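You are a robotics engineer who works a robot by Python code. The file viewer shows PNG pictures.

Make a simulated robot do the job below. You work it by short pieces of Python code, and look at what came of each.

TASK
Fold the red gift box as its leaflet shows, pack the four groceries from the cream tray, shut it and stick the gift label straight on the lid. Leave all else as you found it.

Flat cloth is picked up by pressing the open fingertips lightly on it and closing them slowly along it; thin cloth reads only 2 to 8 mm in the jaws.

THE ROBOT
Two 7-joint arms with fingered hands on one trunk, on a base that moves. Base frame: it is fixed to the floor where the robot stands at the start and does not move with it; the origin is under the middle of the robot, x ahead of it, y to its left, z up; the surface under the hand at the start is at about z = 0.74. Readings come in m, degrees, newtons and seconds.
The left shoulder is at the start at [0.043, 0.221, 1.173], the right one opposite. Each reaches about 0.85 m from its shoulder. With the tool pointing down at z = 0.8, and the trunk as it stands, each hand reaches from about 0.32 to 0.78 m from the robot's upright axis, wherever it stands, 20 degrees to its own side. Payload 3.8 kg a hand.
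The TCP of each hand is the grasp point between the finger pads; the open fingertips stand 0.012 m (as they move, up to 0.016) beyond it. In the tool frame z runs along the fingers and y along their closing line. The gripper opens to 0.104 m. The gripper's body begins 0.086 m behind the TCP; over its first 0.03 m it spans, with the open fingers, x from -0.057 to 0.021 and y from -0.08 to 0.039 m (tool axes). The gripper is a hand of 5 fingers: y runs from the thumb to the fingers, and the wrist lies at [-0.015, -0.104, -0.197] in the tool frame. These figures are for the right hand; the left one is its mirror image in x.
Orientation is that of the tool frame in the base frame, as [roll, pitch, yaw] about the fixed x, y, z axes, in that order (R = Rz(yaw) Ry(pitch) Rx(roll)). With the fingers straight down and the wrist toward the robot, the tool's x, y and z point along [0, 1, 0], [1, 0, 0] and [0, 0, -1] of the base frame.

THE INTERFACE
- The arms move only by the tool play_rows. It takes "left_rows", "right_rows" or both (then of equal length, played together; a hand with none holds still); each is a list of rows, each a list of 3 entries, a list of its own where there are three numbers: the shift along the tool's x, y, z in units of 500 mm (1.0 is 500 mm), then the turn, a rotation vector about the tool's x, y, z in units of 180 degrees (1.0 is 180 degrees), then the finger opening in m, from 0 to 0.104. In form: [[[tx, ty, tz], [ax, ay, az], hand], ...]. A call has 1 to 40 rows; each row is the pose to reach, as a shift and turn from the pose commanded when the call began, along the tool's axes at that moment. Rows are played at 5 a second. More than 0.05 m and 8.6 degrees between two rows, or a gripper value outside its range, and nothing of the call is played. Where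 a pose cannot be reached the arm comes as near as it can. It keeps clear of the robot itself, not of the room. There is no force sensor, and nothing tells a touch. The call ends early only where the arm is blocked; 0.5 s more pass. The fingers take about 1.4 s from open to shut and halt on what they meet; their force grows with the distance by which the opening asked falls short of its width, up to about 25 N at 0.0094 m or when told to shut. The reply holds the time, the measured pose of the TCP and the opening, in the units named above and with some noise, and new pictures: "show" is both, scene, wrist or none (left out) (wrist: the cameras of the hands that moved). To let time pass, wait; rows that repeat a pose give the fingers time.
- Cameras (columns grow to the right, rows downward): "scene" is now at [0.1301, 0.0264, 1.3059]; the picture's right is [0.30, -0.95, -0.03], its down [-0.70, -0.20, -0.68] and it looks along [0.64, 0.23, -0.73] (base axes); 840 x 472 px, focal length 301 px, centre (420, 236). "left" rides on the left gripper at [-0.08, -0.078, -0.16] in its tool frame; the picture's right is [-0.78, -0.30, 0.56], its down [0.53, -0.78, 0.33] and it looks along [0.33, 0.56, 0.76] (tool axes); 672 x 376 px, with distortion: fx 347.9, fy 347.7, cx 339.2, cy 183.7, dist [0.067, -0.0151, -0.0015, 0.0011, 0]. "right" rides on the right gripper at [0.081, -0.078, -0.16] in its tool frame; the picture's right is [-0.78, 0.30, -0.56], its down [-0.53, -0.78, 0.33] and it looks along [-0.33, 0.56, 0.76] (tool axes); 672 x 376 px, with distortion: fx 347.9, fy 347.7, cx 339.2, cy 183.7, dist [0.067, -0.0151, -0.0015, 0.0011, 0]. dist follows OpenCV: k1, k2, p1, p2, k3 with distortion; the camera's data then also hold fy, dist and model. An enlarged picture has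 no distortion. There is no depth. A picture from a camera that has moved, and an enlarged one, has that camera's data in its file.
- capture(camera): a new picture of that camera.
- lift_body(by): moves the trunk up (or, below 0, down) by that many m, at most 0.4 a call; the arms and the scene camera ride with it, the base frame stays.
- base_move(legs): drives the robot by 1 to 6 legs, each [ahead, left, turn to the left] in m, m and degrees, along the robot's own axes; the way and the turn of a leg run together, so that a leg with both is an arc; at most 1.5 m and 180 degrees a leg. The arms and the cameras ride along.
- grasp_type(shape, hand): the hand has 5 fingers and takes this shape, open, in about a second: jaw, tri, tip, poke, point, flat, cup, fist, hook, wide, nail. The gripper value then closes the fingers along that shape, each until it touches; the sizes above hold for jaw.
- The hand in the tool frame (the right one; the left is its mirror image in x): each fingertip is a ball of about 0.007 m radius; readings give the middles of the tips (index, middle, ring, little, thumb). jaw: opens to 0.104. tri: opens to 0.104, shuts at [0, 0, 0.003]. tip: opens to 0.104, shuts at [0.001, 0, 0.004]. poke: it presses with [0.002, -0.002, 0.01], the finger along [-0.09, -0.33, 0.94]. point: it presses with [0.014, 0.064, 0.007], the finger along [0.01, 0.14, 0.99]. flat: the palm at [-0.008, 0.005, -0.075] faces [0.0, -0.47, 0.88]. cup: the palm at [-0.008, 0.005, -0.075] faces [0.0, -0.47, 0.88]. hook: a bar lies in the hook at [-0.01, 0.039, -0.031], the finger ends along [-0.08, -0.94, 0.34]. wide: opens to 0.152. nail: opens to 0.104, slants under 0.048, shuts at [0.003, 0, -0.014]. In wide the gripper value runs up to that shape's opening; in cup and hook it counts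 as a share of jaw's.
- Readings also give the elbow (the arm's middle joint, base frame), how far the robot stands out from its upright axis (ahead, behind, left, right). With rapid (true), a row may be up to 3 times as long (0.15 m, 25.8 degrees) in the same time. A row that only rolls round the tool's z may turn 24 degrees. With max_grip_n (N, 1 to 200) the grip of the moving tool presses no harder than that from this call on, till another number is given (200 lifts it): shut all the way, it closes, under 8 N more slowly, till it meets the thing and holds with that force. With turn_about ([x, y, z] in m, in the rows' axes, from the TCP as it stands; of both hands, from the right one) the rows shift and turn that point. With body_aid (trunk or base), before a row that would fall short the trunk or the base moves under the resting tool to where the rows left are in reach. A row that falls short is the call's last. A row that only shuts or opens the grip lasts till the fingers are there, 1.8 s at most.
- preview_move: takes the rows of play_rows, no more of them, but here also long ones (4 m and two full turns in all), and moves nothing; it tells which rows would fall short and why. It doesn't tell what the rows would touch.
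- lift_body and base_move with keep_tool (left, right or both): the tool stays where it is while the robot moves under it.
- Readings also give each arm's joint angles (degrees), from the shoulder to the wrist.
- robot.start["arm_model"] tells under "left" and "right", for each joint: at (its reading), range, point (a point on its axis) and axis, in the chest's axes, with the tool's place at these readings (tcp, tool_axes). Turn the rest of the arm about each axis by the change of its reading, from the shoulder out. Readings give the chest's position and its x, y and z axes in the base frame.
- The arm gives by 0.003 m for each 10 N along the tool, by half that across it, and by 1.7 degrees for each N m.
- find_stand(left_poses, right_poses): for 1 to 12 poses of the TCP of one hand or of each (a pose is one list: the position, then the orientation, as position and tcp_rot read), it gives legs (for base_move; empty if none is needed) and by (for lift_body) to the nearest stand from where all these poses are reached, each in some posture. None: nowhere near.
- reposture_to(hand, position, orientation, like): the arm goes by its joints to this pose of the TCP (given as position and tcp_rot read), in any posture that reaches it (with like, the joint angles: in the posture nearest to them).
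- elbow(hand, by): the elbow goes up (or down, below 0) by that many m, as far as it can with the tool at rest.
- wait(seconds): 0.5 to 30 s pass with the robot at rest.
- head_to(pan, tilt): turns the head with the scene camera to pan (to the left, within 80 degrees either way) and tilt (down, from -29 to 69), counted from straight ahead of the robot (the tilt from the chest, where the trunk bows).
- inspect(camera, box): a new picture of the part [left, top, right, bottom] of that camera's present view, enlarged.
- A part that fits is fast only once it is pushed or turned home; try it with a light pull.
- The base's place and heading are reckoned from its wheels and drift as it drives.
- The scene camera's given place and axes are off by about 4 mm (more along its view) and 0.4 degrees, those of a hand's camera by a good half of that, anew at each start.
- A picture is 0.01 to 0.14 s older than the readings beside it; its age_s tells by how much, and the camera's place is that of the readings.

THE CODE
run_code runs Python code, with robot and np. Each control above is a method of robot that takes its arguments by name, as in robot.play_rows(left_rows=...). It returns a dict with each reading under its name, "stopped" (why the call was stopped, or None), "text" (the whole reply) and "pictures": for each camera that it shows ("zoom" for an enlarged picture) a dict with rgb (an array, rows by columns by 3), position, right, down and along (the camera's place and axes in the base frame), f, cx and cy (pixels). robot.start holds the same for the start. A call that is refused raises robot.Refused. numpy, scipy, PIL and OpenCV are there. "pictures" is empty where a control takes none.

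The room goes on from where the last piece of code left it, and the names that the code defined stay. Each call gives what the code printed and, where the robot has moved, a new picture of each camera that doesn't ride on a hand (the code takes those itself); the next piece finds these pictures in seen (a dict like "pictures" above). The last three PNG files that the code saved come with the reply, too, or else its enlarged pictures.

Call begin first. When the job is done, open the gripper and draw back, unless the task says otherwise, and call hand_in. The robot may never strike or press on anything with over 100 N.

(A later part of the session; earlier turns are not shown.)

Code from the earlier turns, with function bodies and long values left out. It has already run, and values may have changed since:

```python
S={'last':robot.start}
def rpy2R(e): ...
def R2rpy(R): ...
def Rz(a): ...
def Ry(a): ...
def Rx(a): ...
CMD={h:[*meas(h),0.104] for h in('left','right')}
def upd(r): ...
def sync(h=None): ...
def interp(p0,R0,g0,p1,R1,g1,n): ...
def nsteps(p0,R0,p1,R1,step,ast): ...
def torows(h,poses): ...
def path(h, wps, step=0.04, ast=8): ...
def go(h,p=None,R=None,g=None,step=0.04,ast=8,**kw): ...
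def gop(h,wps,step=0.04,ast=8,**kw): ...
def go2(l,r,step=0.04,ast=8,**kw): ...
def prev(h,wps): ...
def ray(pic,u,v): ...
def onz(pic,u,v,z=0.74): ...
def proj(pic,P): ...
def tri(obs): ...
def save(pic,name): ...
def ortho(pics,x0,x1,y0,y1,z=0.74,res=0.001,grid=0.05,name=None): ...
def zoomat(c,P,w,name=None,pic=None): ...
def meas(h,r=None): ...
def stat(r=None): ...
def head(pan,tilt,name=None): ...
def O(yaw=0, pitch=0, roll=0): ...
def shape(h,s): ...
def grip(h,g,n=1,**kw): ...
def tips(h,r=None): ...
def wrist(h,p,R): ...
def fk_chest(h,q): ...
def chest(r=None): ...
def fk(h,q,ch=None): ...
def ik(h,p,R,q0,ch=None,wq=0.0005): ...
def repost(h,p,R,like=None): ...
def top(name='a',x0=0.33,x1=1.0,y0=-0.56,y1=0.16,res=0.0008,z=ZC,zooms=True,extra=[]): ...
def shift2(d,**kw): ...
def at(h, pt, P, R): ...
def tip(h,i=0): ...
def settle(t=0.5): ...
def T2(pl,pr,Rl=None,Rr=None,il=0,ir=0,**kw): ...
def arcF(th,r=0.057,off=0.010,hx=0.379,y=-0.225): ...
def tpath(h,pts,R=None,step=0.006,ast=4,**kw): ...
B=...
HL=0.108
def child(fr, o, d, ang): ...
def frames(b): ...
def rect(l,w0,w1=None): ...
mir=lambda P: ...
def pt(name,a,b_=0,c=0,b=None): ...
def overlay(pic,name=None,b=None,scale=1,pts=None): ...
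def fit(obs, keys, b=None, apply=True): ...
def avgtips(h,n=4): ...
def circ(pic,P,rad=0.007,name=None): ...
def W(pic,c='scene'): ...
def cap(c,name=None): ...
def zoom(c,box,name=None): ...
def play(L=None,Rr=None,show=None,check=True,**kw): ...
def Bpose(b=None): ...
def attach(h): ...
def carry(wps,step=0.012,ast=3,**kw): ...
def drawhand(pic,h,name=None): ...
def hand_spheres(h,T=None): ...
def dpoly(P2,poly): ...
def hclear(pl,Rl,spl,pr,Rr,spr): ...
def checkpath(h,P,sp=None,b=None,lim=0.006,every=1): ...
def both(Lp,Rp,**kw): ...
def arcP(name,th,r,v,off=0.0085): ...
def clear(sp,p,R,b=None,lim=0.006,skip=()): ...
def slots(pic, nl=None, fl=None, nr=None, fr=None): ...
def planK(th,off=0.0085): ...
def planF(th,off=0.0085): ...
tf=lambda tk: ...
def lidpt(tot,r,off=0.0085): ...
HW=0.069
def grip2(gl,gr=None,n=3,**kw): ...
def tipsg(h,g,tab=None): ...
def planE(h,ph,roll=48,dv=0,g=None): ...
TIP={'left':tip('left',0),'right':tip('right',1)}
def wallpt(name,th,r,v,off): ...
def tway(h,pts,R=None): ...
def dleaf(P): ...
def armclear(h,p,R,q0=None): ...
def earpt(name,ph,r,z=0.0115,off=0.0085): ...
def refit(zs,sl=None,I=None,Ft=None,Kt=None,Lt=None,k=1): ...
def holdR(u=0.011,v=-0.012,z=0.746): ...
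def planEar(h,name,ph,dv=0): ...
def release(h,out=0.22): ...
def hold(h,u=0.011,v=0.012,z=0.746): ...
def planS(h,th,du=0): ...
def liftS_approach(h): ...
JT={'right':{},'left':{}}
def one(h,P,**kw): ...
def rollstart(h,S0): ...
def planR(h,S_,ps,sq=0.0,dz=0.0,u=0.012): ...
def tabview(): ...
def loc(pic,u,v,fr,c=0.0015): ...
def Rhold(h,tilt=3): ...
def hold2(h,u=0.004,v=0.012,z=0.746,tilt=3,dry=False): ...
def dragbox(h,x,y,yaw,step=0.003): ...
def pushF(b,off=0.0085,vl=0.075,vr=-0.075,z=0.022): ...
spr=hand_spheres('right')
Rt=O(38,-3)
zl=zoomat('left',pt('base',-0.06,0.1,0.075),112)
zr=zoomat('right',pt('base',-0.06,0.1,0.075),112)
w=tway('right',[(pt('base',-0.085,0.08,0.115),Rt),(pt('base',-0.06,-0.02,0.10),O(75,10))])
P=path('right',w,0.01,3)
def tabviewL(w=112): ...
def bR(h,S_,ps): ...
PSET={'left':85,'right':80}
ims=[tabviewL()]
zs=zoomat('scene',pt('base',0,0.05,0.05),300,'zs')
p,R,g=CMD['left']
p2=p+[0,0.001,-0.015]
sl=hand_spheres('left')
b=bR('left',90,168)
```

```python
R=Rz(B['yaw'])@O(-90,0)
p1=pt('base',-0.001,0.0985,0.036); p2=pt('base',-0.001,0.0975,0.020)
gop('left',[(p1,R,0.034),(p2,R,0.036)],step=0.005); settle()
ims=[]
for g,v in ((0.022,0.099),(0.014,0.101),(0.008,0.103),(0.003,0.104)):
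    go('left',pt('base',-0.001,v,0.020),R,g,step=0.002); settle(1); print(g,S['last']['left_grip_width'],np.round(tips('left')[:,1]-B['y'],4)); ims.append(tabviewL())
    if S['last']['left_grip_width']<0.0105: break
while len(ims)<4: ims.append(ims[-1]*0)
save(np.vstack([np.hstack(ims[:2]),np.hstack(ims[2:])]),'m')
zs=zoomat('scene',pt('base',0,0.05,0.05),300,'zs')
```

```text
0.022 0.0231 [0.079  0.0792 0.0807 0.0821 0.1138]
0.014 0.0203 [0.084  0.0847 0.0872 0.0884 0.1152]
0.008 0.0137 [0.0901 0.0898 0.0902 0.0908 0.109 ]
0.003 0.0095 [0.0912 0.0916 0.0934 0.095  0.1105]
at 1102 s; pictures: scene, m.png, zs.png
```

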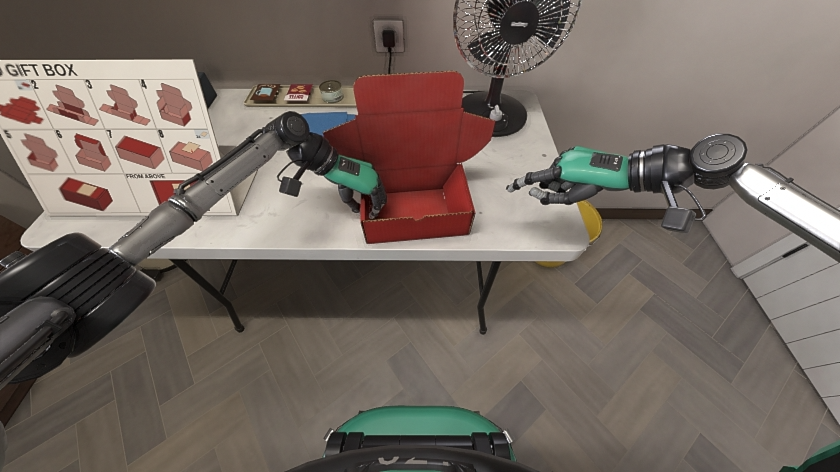

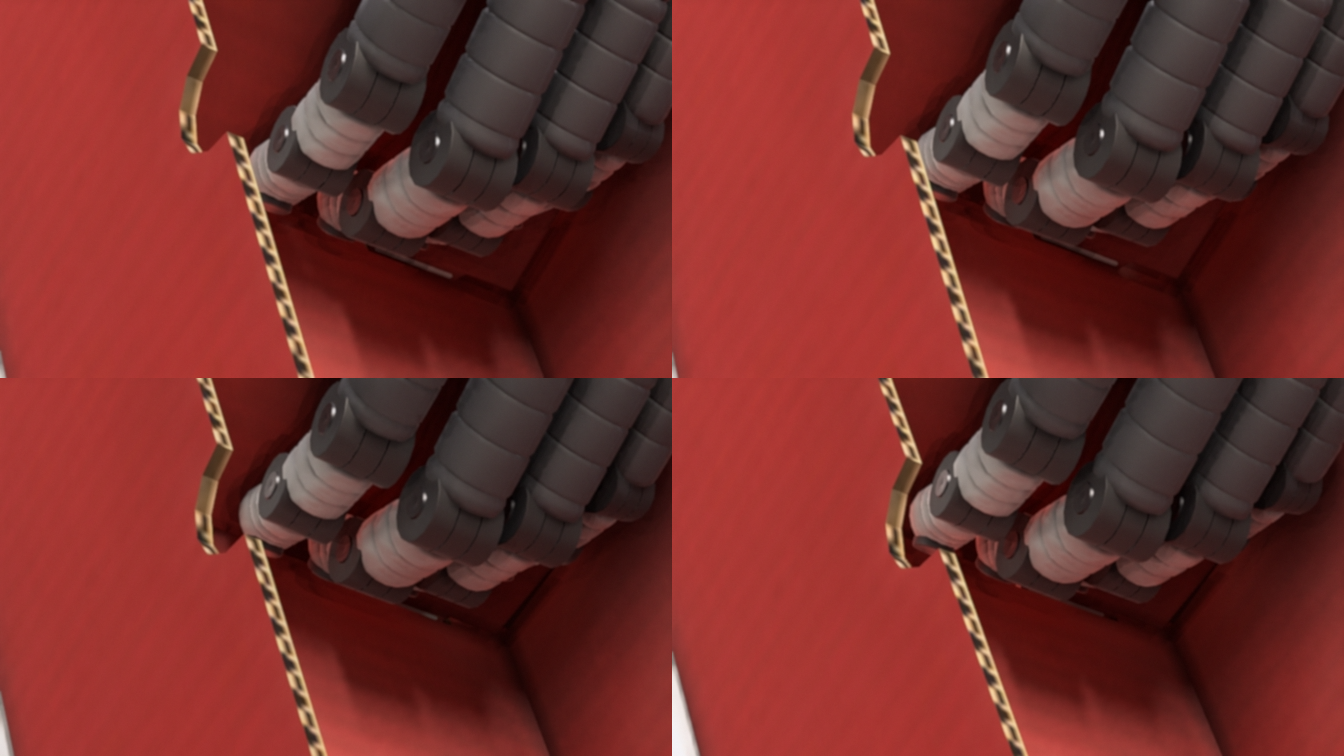

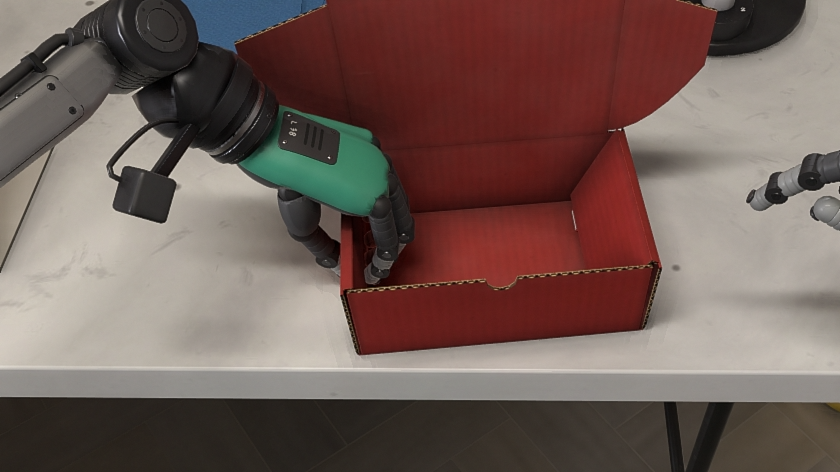

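```python
fit([(zs,360,354,'base',-HW,HL),(zs,644,329,'base',-HW,-HL),(zs,608,130,'K',0.075,-0.097),(zs,346,292,'F',0.075,-0.1045),(zs,652,265,'F',0.075,0.1045)],['x','y','yaw'])
B.update(PL=88,IL=92)
overlay(zs,'ov')
zl=zoomat('left',pt('base',-0.055,0.1,0.075),112); overlay(zl,'ov1')
pl,Rl=meas('left'); spl=hand_spheres('left')
Rt=Rz(B['yaw'])@O(38,-3)
w=tway('right',[(pt('base',-0.09,-0.06,0.125),O(60,5)),(pt('base',-0.09,0.09,0.11),Rt),pt('base',-0.05,0.101,0.098)])
P=path('right',w,0.01,3); checkpath('right',P,spr,lim=0.006)
print(min(hclear(pl,Rl,spl,p,R,spr) for p,R,g in P))
```

```text
{'x': 0.466, 'y': -0.1805, 'yaw': 6.034} resid mm [0.7 1.4 1.5 2.6 1.2]
(25, 'index', 'index')
at 1102 s; pictures: ov.png, ov1.png
```

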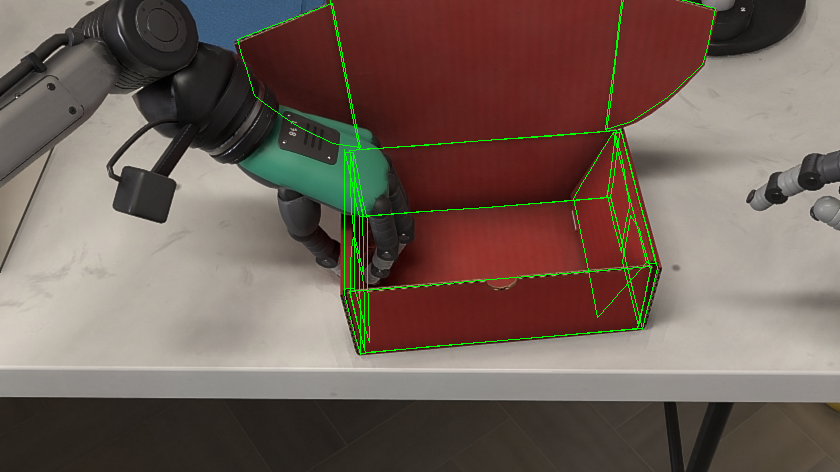

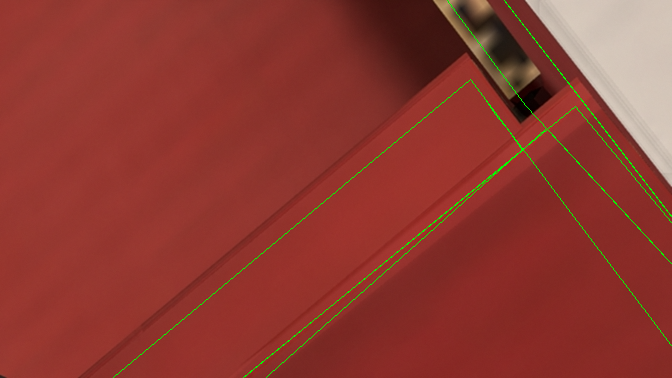

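```python
gop('right',w,step=0.025); settle(); sync('right')
def toppress(h,Rt,dwell=60,u=-0.05,zend=0.071,cb=None):
    s=1 if h=='right' else -1
    tpath(h,[(pt('base',u,s*0.1015,0.091),Rt)],step=0.004); settle()
    for z,v in ((0.085,0.1015),(0.081,0.1005),(0.076,0.0995),(zend,0.098)):
        tpath(h,[(pt('base',u,s*v,z),Rt)],step=0.002); settle(0.5)
        p,R=meas(h); c,Rb=Bpose(); print(z,np.round(Rb.T@(tips(h)[0]-c),4),'arm err',np.round((p-CMD[h][0])*1000,1))
toppress('right',Rt)
zl=zoomat('left',pt('base',-0.055,0.1,0.075),112); overlay(zl,'ov1')
```

```text
0.085 [-0.053   0.1004  0.0849] arm err [-1.6 -1.1 -0.8]
0.081 [-0.0514  0.0999  0.0827] arm err [-1.1 -0.9  1.4]
0.076 [-0.0522  0.1007  0.0816] arm err [-2.   0.7  4. ]
0.071 [-0.0499  0.0996  0.0819] arm err [-0.8  0.8  7.3]
at 1113 s; pictures: scene, ov1.png
```

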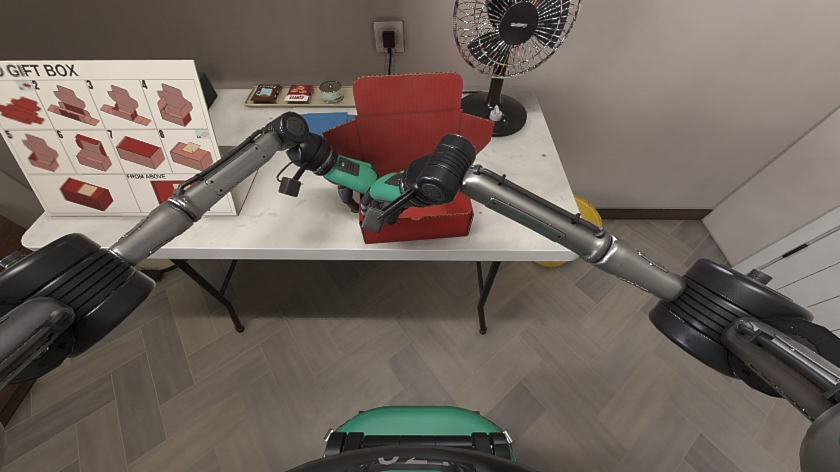

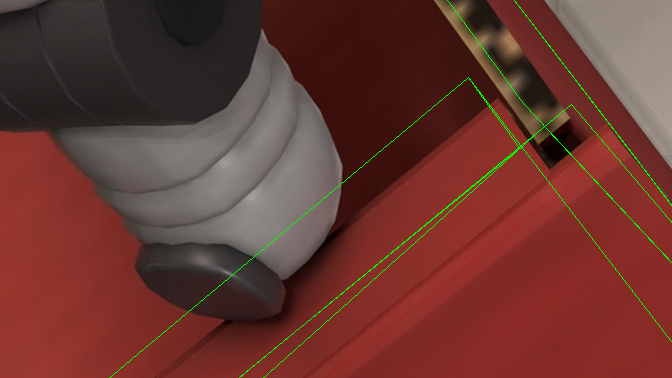

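```python
grip('left',0.008); settle(1); print(S['last']['left_grip_width']); zl1=zoomat('left',pt('base',-0.055,0.1,0.075),112)
settle(30); settle(30)
p,R,g=CMD['left']; one('left',[(p,R,g) for g in (0.013,0.02,0.03,0.04)]); settle(1)
zl2=zoomat('left',pt('base',-0.055,0.1,0.075),112)
tpath('right',[(pt('base',-0.05,0.1,0.082),Rt),pt('base',-0.05,0.1,0.10)],step=0.003); settle()
zl3=zoomat('left',pt('base',-0.055,0.1,0.075),112)
w=tway('right',[(pt('base',-0.085,0.08,0.115),Rt),(pt('base',-0.06,-0.02,0.11),O(70,10))])+[(np.array([0.385,-0.33,0.875]),O(68,15)),(np.array([0.405,-0.41,0.86]),O(66,20))]
gop('right',w,step=0.025); settle()
t1=tabviewL()
save(np.vstack([np.hstack([zl1['rgb'],zl2['rgb']]),np.hstack([zl3['rgb'],t1])]),'m')
zs=zoomat('scene',pt('base',0,0.05,0.05),300,'zs')
```

```text
0.0087
at 1185 s; pictures: scene, m.png, zs.png
```

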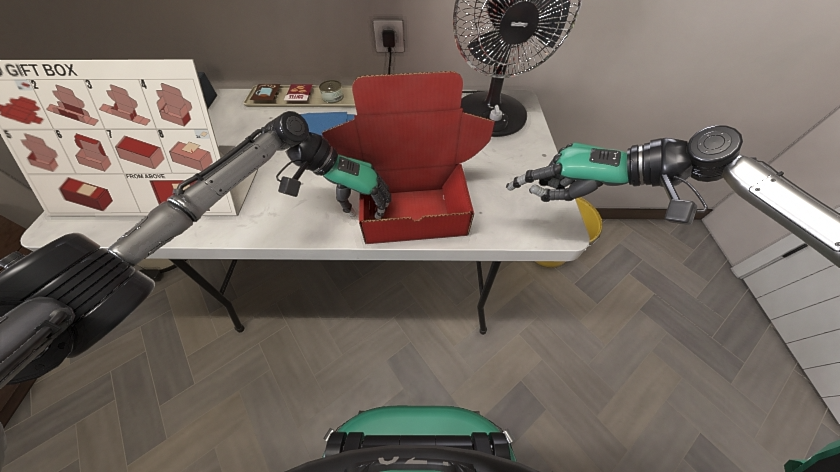

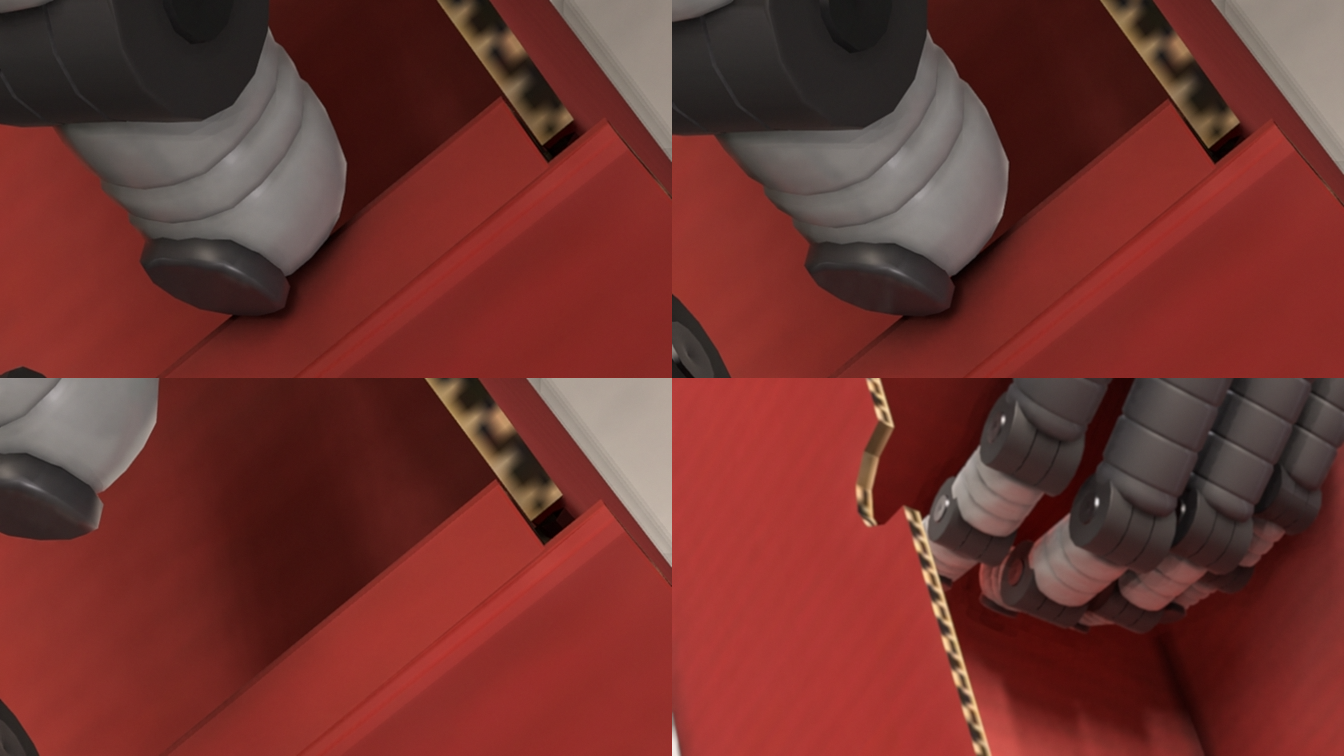

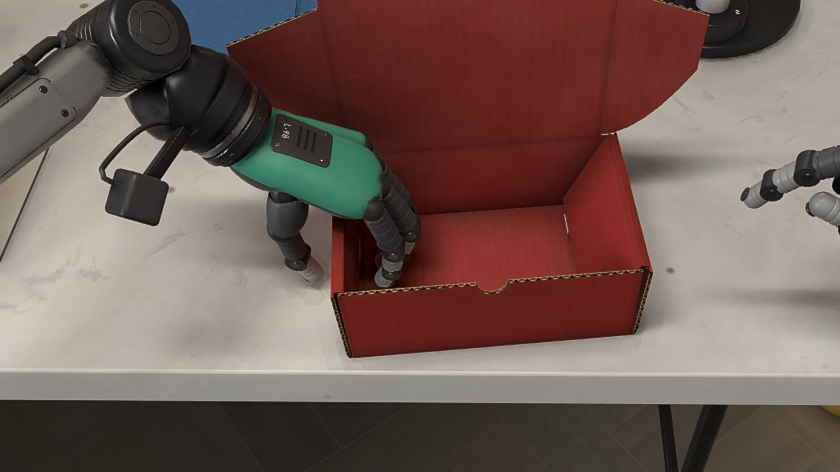

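```python
p,R,g=CMD['left']; go('left',p+[0,0,0.10],step=0.015); gop('left',[(np.array([0.39,0.03,0.87]),O(-70,12))],step=0.025); settle()
t1=tabviewL(); zs=zoomat('scene',pt('base',0,0.0,0.05),260,'zs'); z2=zoomat('scene',pt('base',0.02,0.1,0.01),140)
save(t1,'m'); save(z2,'z2')
```

```text
at 1189 s; pictures: scene, zs.png, m.png, z2.png
```

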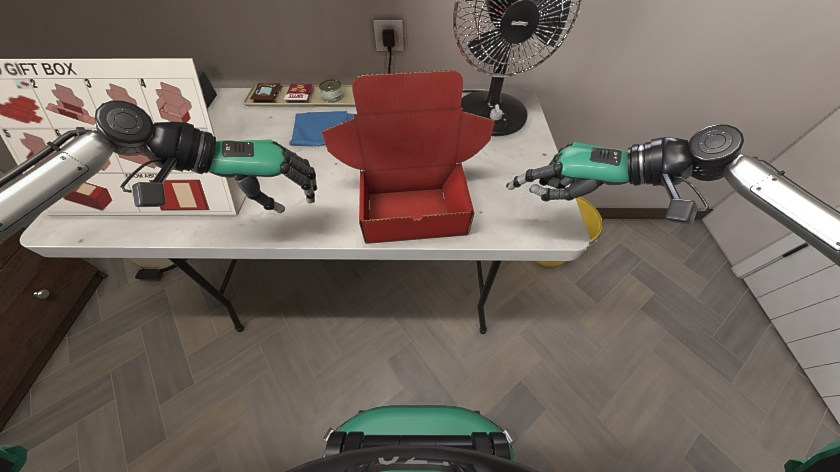

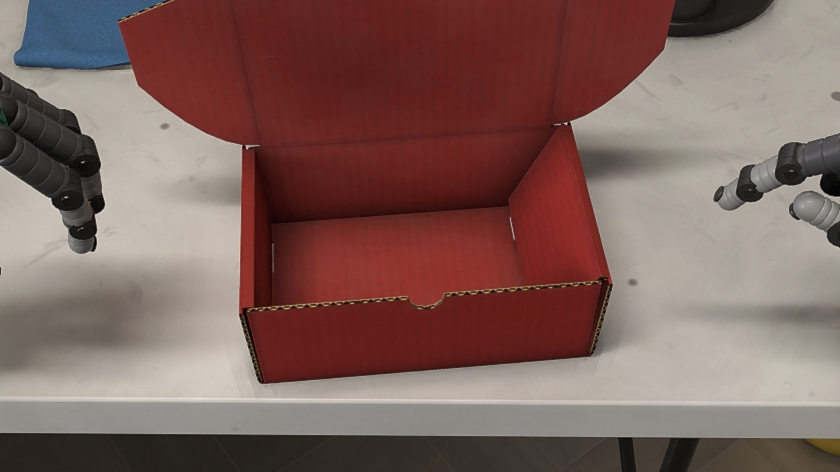

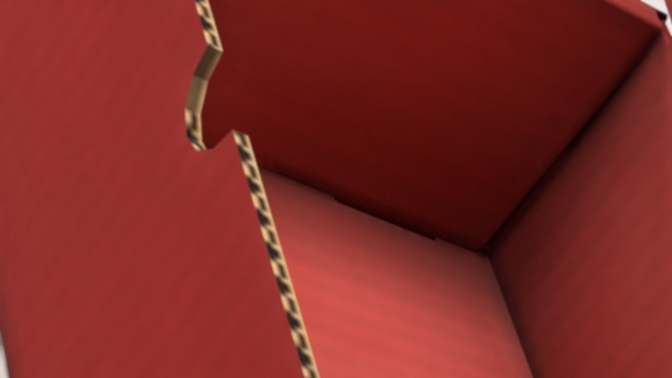

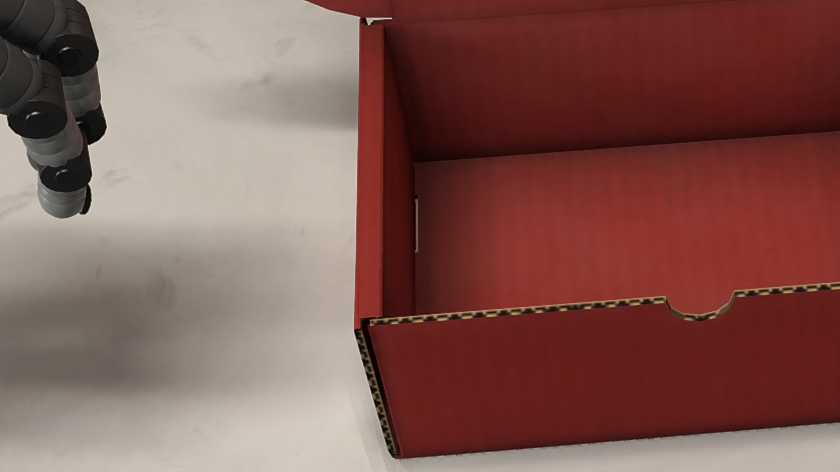

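```python
B.update(PL=92,IL=88)
fit([(zs,262,383,'base',-HW,HL),(zs,592,355,'base',-HW,-HL),(zs,553,124,'K',0.075,-0.097),(zs,259,146,'K',0.075,0.097),(zs,247,310,'F',0.075,-0.1045),(zs,603,281,'F',0.075,0.1045)],['x','y','yaw'])
fit([(zs,509,205,'IR',0.073,0.064)],['IR'])
overlay(zs,'ov')
shape('left','point'); shape('right','jaw')
R=Rz(B['yaw'])@O(90,0)
w=[(pt('base',-0.02,-0.17,0.125),R,0.055),(pt('base',-0.003,-0.088,0.115),R,0.055),(pt('base',-0.001,-0.092,0.05),R,0.05),(pt('base',-0.001,-0.095,0.020),R,0.046)]
P=path('right',w,0.01)
for i,(p,R_,g) in enumerate(P):
    c=clear(hand_spheres('right',tipsg('right',g,JT)),p,R_,lim=0.005)
    if c: print(i,np.round(p,3),round(g,3),c)
print(robot.preview_move(right_rows=torows('right',path('right',w)))['text'][:100])
```

```text
{'x': 0.465, 'y': -0.1784, 'yaw': 5.8808} resid mm [0.9 1.3 2.5 2.3 2.  1.8]
{'IR': 77.3353} resid mm [2.9]
point 0.0001 [[-0.0145, 0.0664, -0.0024], [0.0098, -0.0086, -0.0537], [0.0257, -0.0105, -0.0601], [0.0377, -0.0091, -0.0611], [-0.0184, 0.0326, -0.0268]]
jaw 0.0953 [[0.0064, 0.0576, 0.003], [-0.0093, 0.0518, 0.0036], [-0.028, 0.0545, 0.0022], [-0.0436, 0.0466, -0.0137], [0.0027, -0.0518, 0.0039]]
28 [ 0.474 -0.273  0.762] 0.046 ['IR:indexTip 1']
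every row is in reach
right fingertips at the last pose, as now bent (base frame): [[0.499, -0.097,
at 1191 s; pictures: scene, ov.png
```

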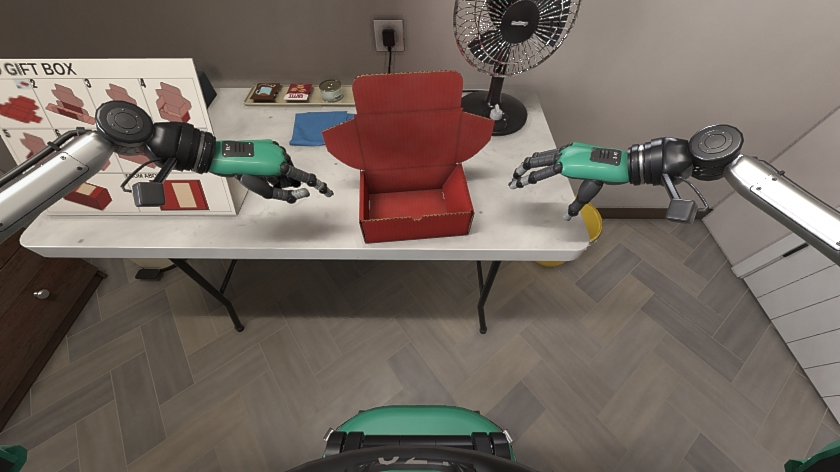

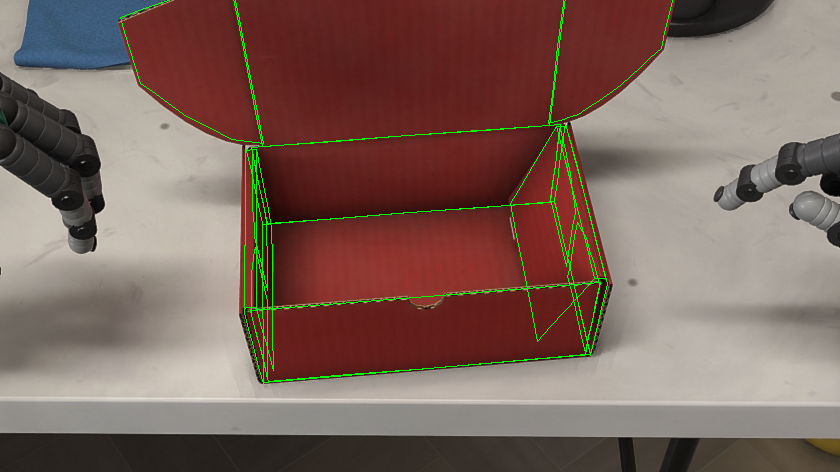

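```python
go('left',np.array([0.385,0.045,0.86]),O(-58,20),step=0.02)
gop('right',w[:2],step=0.025); settle(); sync('right'); gop('right',w[2:],step=0.012); settle()
def tabviewR(w=112): return zoomat('left',pt('base',0.02,-0.1,0.003),w)['rgb']
ims=[]
for g,v in ((0.032,0.096),(0.022,0.099),(0.014,0.101),(0.008,0.102),(0.003,0.102),(0.0,0.102)):
    go('right',pt('base',-0.001,-v,0.020),R,g,step=0.002); settle(1); print(g,S['last']['right_grip_width']); ims.append(tabviewR())
    if S['last']['right_grip_width']<0.0105: break
ims=ims[-4:]
save(np.vstack([np.hstack(ims[:2]),np.hstack(ims[2:])]),'m')
zs=zoomat('scene',pt('base',0,0.0,0.05),260,'zs')
```

```text
0.032 0.0316
0.022 0.0211
0.014 0.0138
0.008 0.0092
at 1205 s; pictures: scene, m.png, zs.png
```

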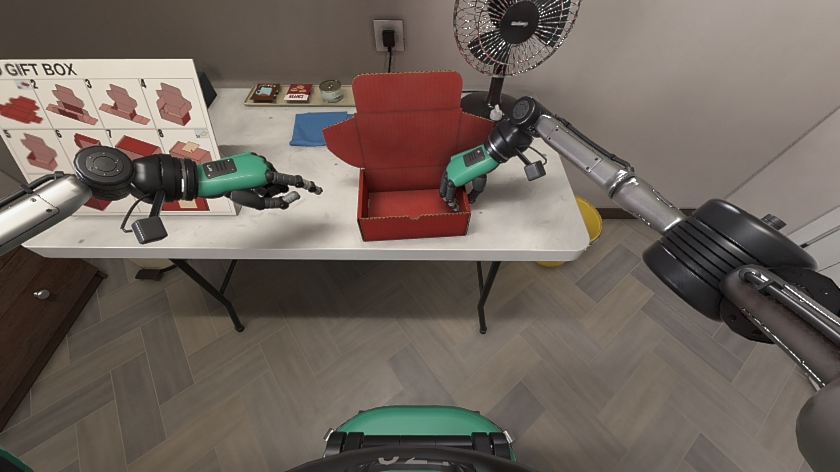

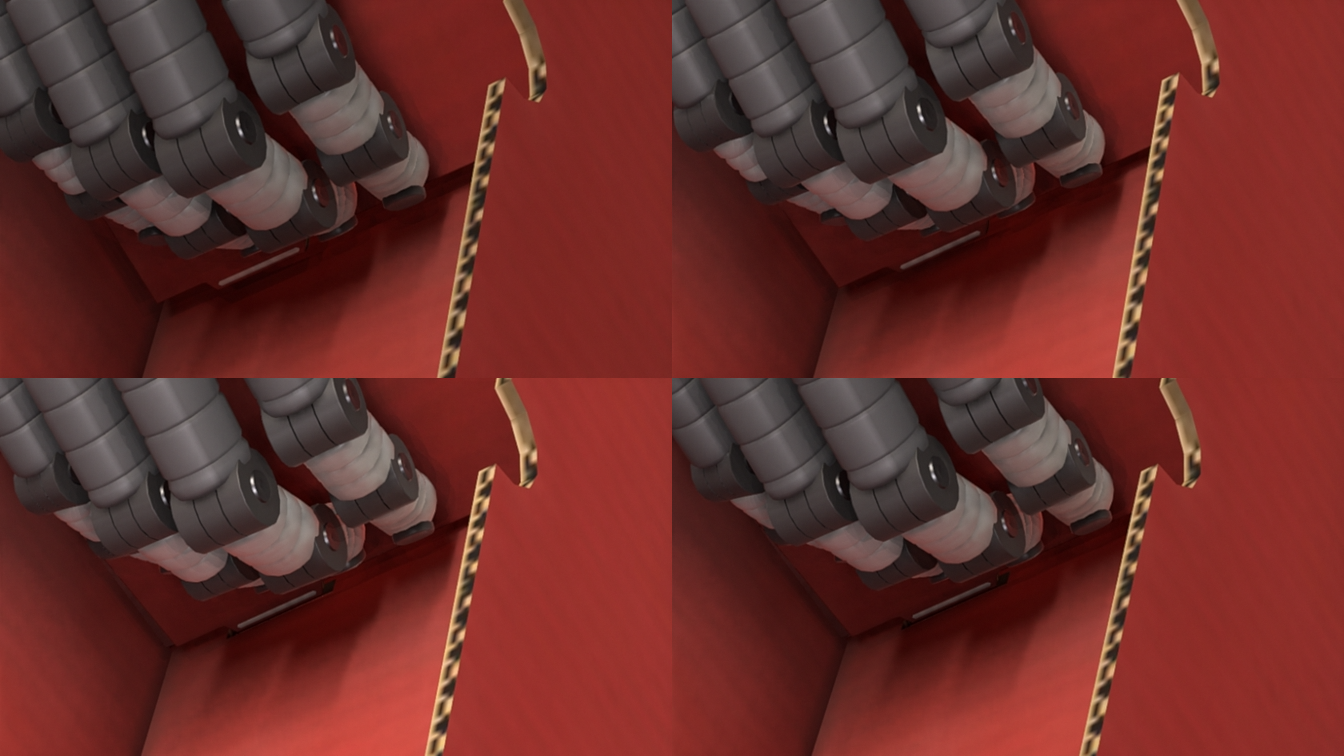

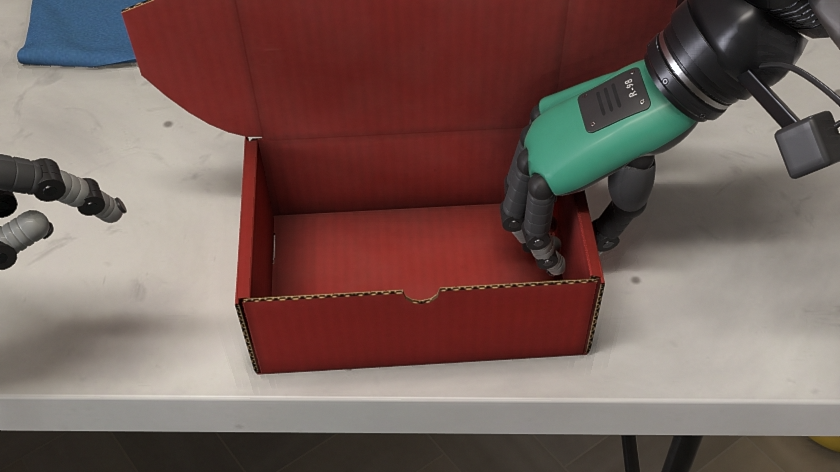

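```python
B.update(PR=72,IR=108)
fit([(zs,258,374,'base',-HW,HL),(zs,588,354,'base',-HW,-HL),(zs,262,137,'K',0.075,0.097),(zs,244,300,'F',0.075,-0.1045),(zs,596,280,'F',0.075,0.1045)],['x','y','yaw'])
TIP['left']=np.array([-0.0138,0.063,0.0001]); spl=hand_spheres('left'); pr,Rr=meas('right'); spr=hand_spheres('right')
Rt=Rz(B['yaw'])@O(-38,-3)
w=tway('left',[(pt('base',-0.09,0.06,0.125),O(-55,5)),(pt('base',-0.09,-0.09,0.11),Rt),pt('base',-0.05,-0.101,0.098)])
P=path('left',w,0.01,3); checkpath('left',P,spl,lim=0.006)
print(min(hclear(p,R,spl,pr,Rr,spr) for p,R,g in P))
gop('left',w,step=0.025); settle(); sync('left')
tpath('left',[(pt('base',-0.05,-0.1015,0.091),Rt)],step=0.004); settle()
t=tips('left')[0]; print(Bpose()[1].T@(t-Bpose()[0]),S['last']['left_fingertips'][0])
zr=zoomat('right',pt('base',-0.055,-0.1,0.08),112); zl=zoomat('left',pt('base',-0.055,-0.1,0.08),112)
save(np.hstack([np.array(overlay(z_,pts=np.array([t,t-[0,0,0.007]]))) for z_ in (zr,zl)]),'m')
```

```text
{'x': 0.4675, 'y': -0.1747, 'yaw': 4.3176} resid mm [0.7 1.9 1.5 1.1 0.8]
(24, 'index', 'palm')
[-0.0501 -0.1016  0.0903] [-0.014, 0.0627, 0.0003]
at 1210 s; pictures: scene, m.png
```

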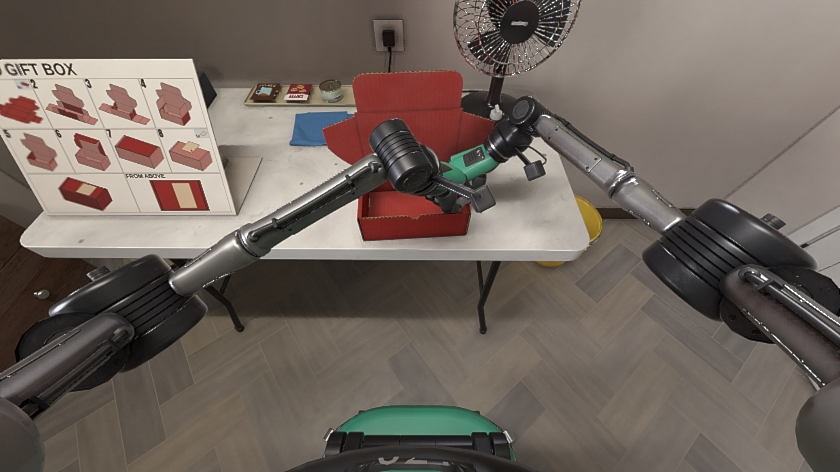

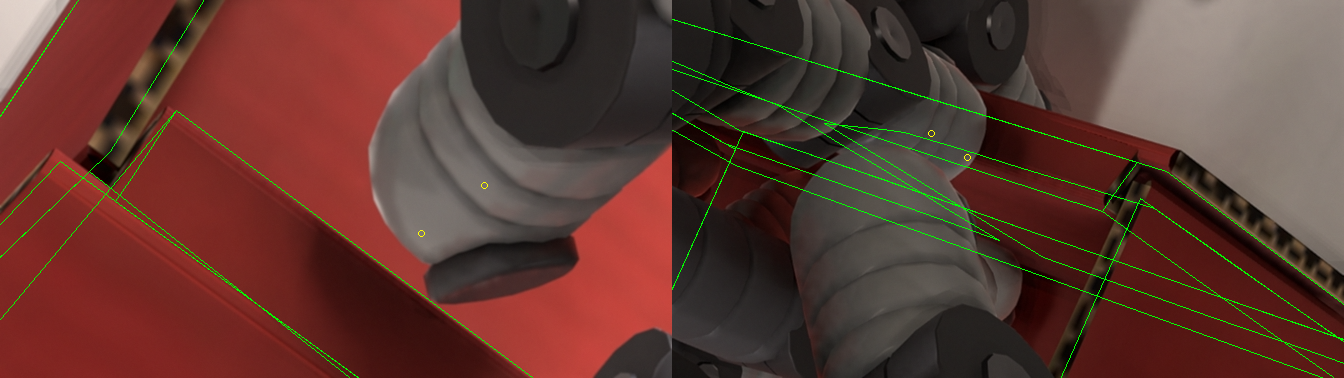

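```python
B['y']-=0.001
toppress('left',Rt)
zr=zoomat('right',pt('base',-0.055,-0.1,0.08),112); zl=zoomat('left',pt('base',-0.055,-0.1,0.08),112)
save(np.hstack([zr['rgb'],zl['rgb']]),'m'); print(S['last']['right_grip_width'])
```

```text
0.085 [-0.0497 -0.1036  0.086 ] arm err [ 1.  -2.   1.2]
0.081 [-0.052  -0.1016  0.0826] arm err [-1.1 -1.1  1.7]
0.076 [-0.0499 -0.1013  0.081 ] arm err [ 1.1 -1.5  4.2]
0.071 [-0.0497 -0.1012  0.0815] arm err [ 0.3 -1.6  8.5]
0.0058
at 1217 s; pictures: scene, m.png
```

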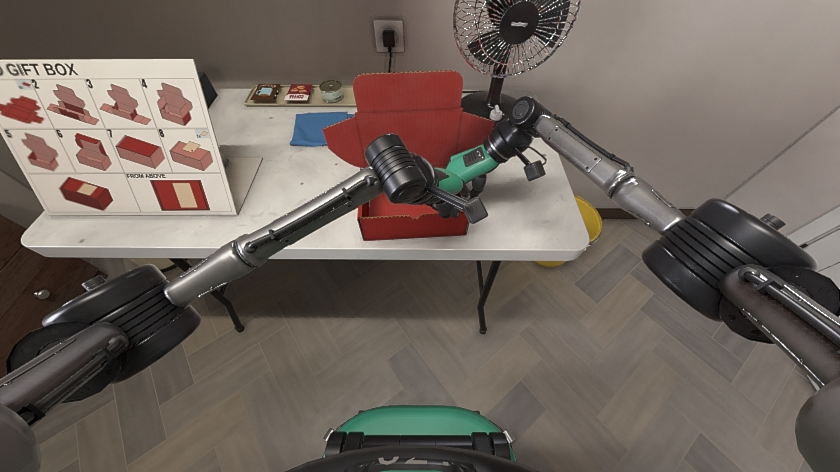

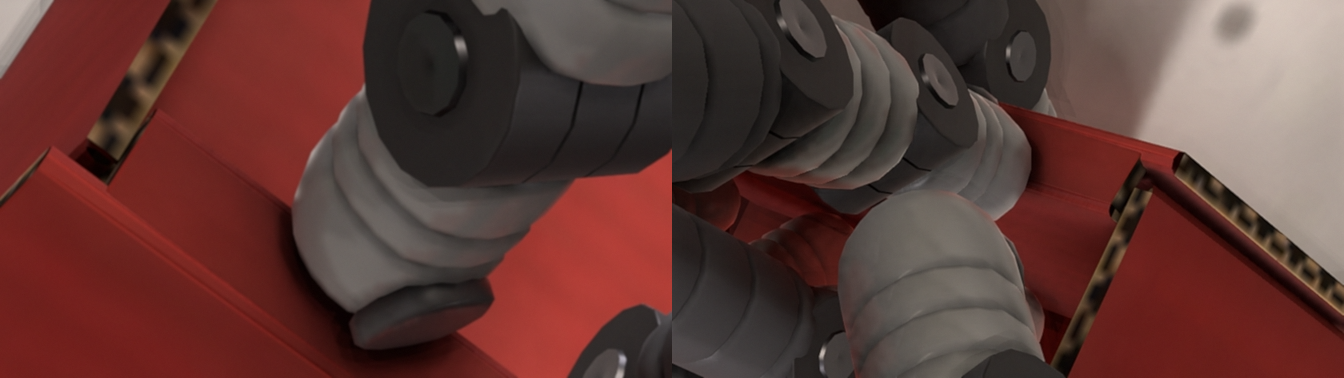

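```python
tpath('left',[(pt('base',-0.05,-0.0972,0.070),Rt)],step=0.002)
for i in range(6): settle(30)
p,R,g=CMD['right']; one('right',[(p,R,g) for g in (0.013,0.02,0.03,0.042)]); settle(1)
tpath('left',[(pt('base',-0.05,-0.1,0.082),Rt),pt('base',-0.05,-0.1,0.10)],step=0.003); settle()
zr=zoomat('right',pt('base',-0.055,-0.1,0.08),112)
w=tway('left',[(pt('base',-0.085,-0.08,0.115),Rt),(pt('base',-0.06,0.02,0.115),O(-55,10))])+[(np.array([0.385,0.045,0.865]),O(-58,20))]
gop('left',w,step=0.025); settle()
p,R,g=CMD['right']; go('right',p+[0,0,0.10],step=0.015); gop('right',[(np.array([0.405,-0.41,0.86]),O(66,20))],step=0.025); settle()
save(np.hstack([tabviewR(),tabviewL()]),'m'); save(zr,'zr')
zs=zoomat('scene',pt('base',0,0.0,0.05),200,'zs')
```

```text
at 1413 s; pictures: scene, m.png, zr.png, zs.png
```

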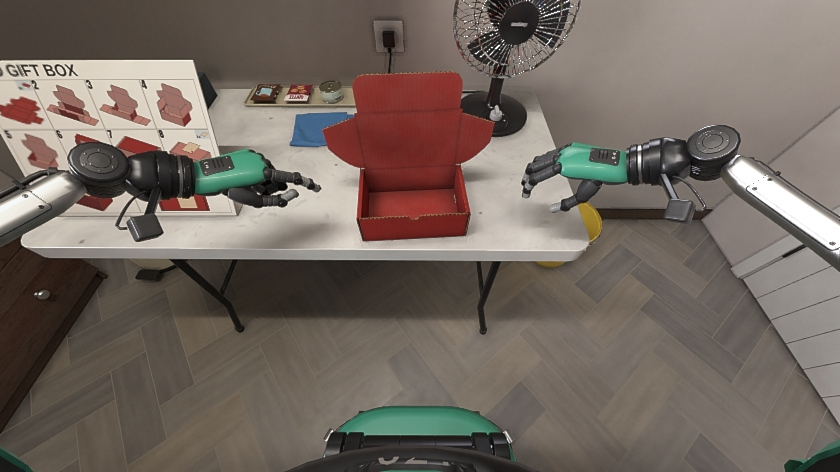

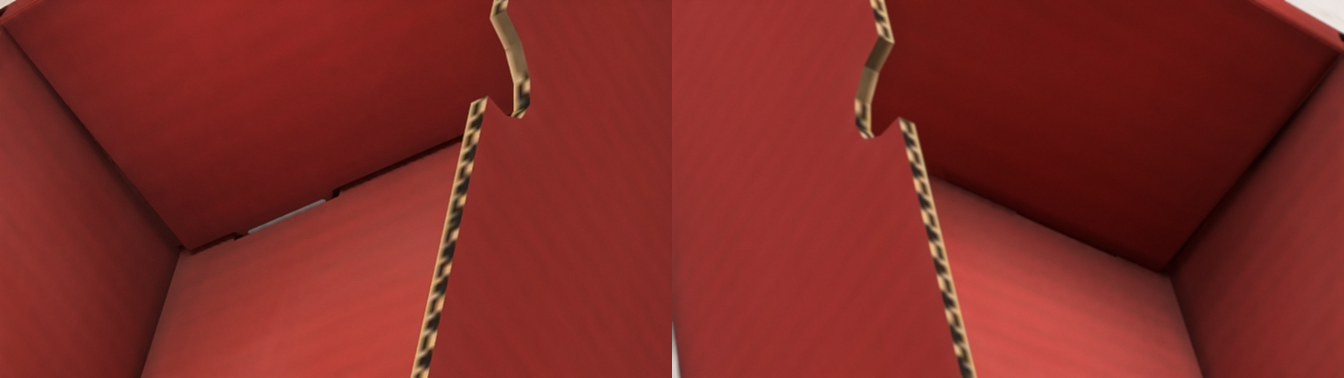

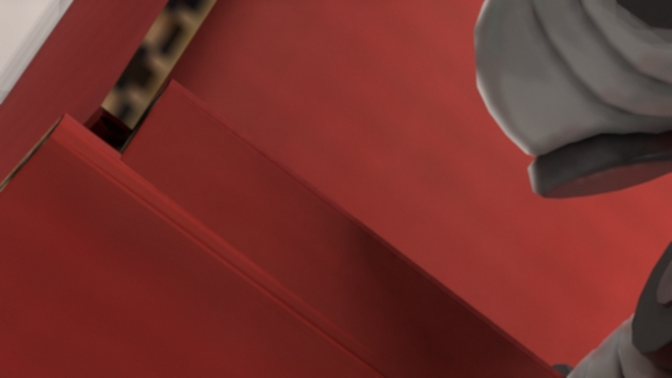

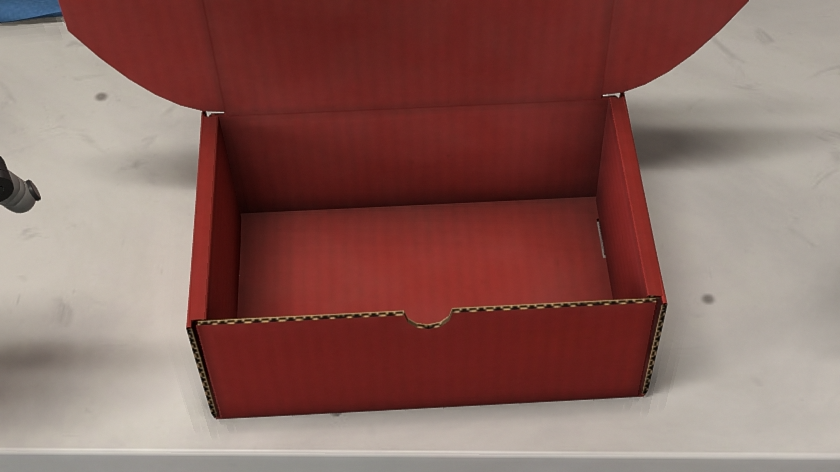

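```python
B.update(PR=88,IR=92)
fit([(zs,216,418,'base',-HW,HL),(zs,646,396,'base',-HW,-HL),(zs,224,113,'K',0.075,0.097),(zs,604,96,'K',0.075,-0.097),(zs,197,323,'F',0.075,-0.1045),(zs,658,299,'F',0.075,0.1045)],['x','y','yaw'])
Rt=Rz(B['yaw'])@O(-38,-3)
w=tway('left',[(pt('base',-0.07,0.06,0.125),O(-55,5)),(pt('base',-0.06,-0.09,0.11),Rt),pt('base',-0.02,-0.101,0.098)])
P=path('left',w,0.01,3); checkpath('left',P,spl,lim=0.006)
gop('left',w,step=0.025); settle(); sync('left')
tpath('left',[(pt('base',-0.02,-0.1015,0.089),Rt)],step=0.004); settle()
t=tips('left')[0]; print(Bpose()[1].T@(t-Bpose()[0]),S['last']['left_fingertips'][0])
zr=zoomat('right',pt('base',-0.04,-0.1,0.08),112); zl=zoomat('left',pt('base',-0.04,-0.1,0.08),112)
save(np.hstack([np.array(overlay(z_,pts=np.array([t,t-[0,0,0.007]]))) for z_ in (zr,zl)]),'m')
```

```text
{'x': 0.4678, 'y': -0.1752, 'yaw': 3.6759} resid mm [1.2 1.8 2.1 1.9 1.9 1.8]
[-0.0192 -0.1011  0.0872] [-0.0124, 0.0634, 0.0006]
at 1418 s; pictures: scene, m.png
```

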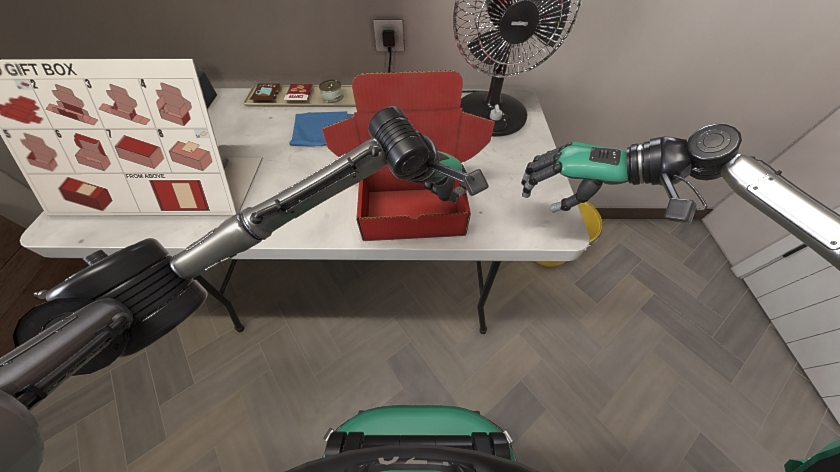

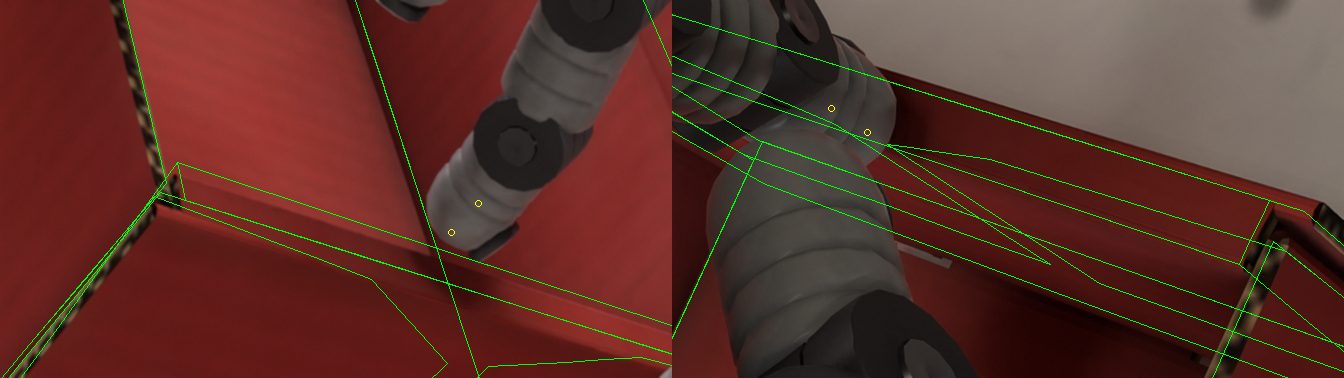

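```python
B['y']-=0.0015
toppress('left',Rt,u=-0.02,zend=0.070)
B['y']+=0.0015
zr=zoomat('right',pt('base',-0.04,-0.1,0.08),112); zs=zoomat('scene',pt('base',0.02,-0.09,0.01),140)
save(zr,'zr'); save(zs,'zs')
```

```text
0.085 [-0.0193 -0.0995  0.0818] arm err [-0.6  1.  -2.6]
0.081 [-0.0221 -0.0998  0.083 ] arm err [-2.1  0.9  0.8]
0.076 [-0.0208 -0.1016  0.0817] arm err [-0.6 -1.5  3.9]
0.07 [-0.0214 -0.1012  0.0809] arm err [-0.8 -2.5  9.1]
at 1426 s; pictures: scene, zr.png, zs.png
```

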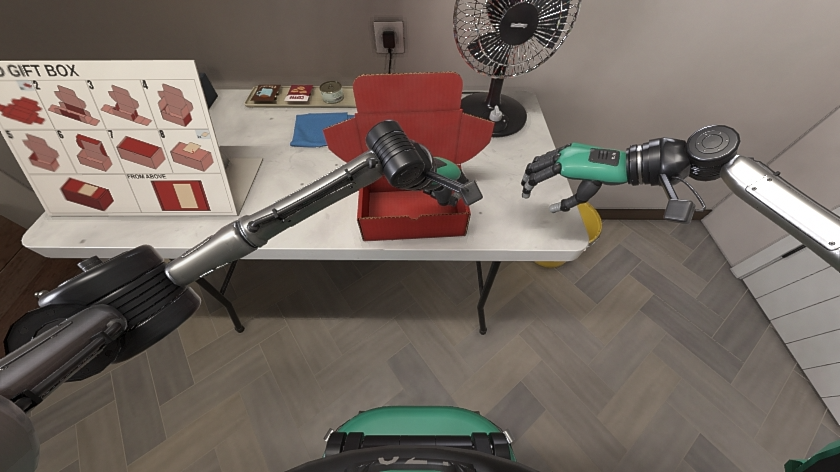

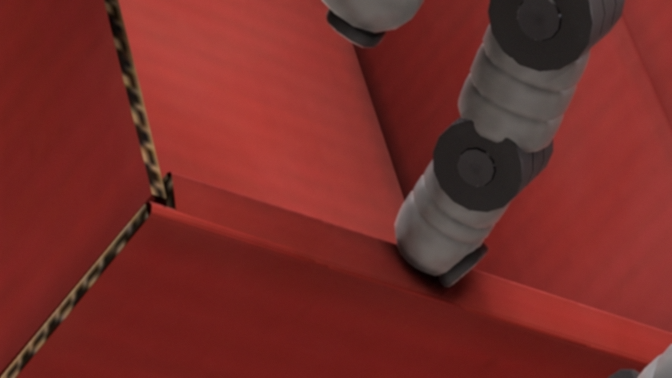

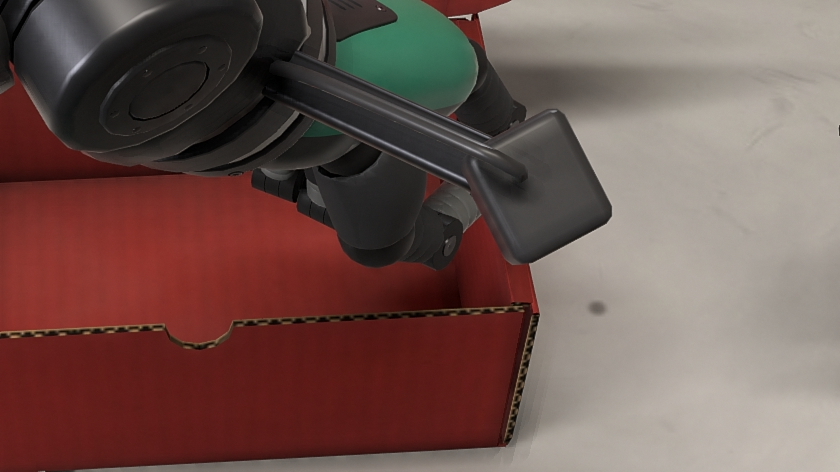

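```python
zl=zoomat('left',pt('base',-0.036,-0.1,0.003),112)
for i in range(8): settle(30)
tpath('left',[(pt('base',-0.02,-0.1015,0.082),Rt),pt('base',-0.02,-0.1015,0.10)],step=0.003); settle()
zl2=zoomat('left',pt('base',-0.036,-0.1,0.003),112)
w=tway('left',[(pt('base',-0.05,-0.08,0.115),Rt),(pt('base',-0.06,0.02,0.115),O(-55,10))])+[(np.array([0.385,0.045,0.865]),O(-58,20))]
gop('left',w,step=0.025); settle()
save(np.vstack([np.hstack([zl['rgb'],zl2['rgb']]),np.hstack([tabviewR(),tabviewL()])]),'m')
```

```text
at 1672 s; pictures: scene, m.png
```

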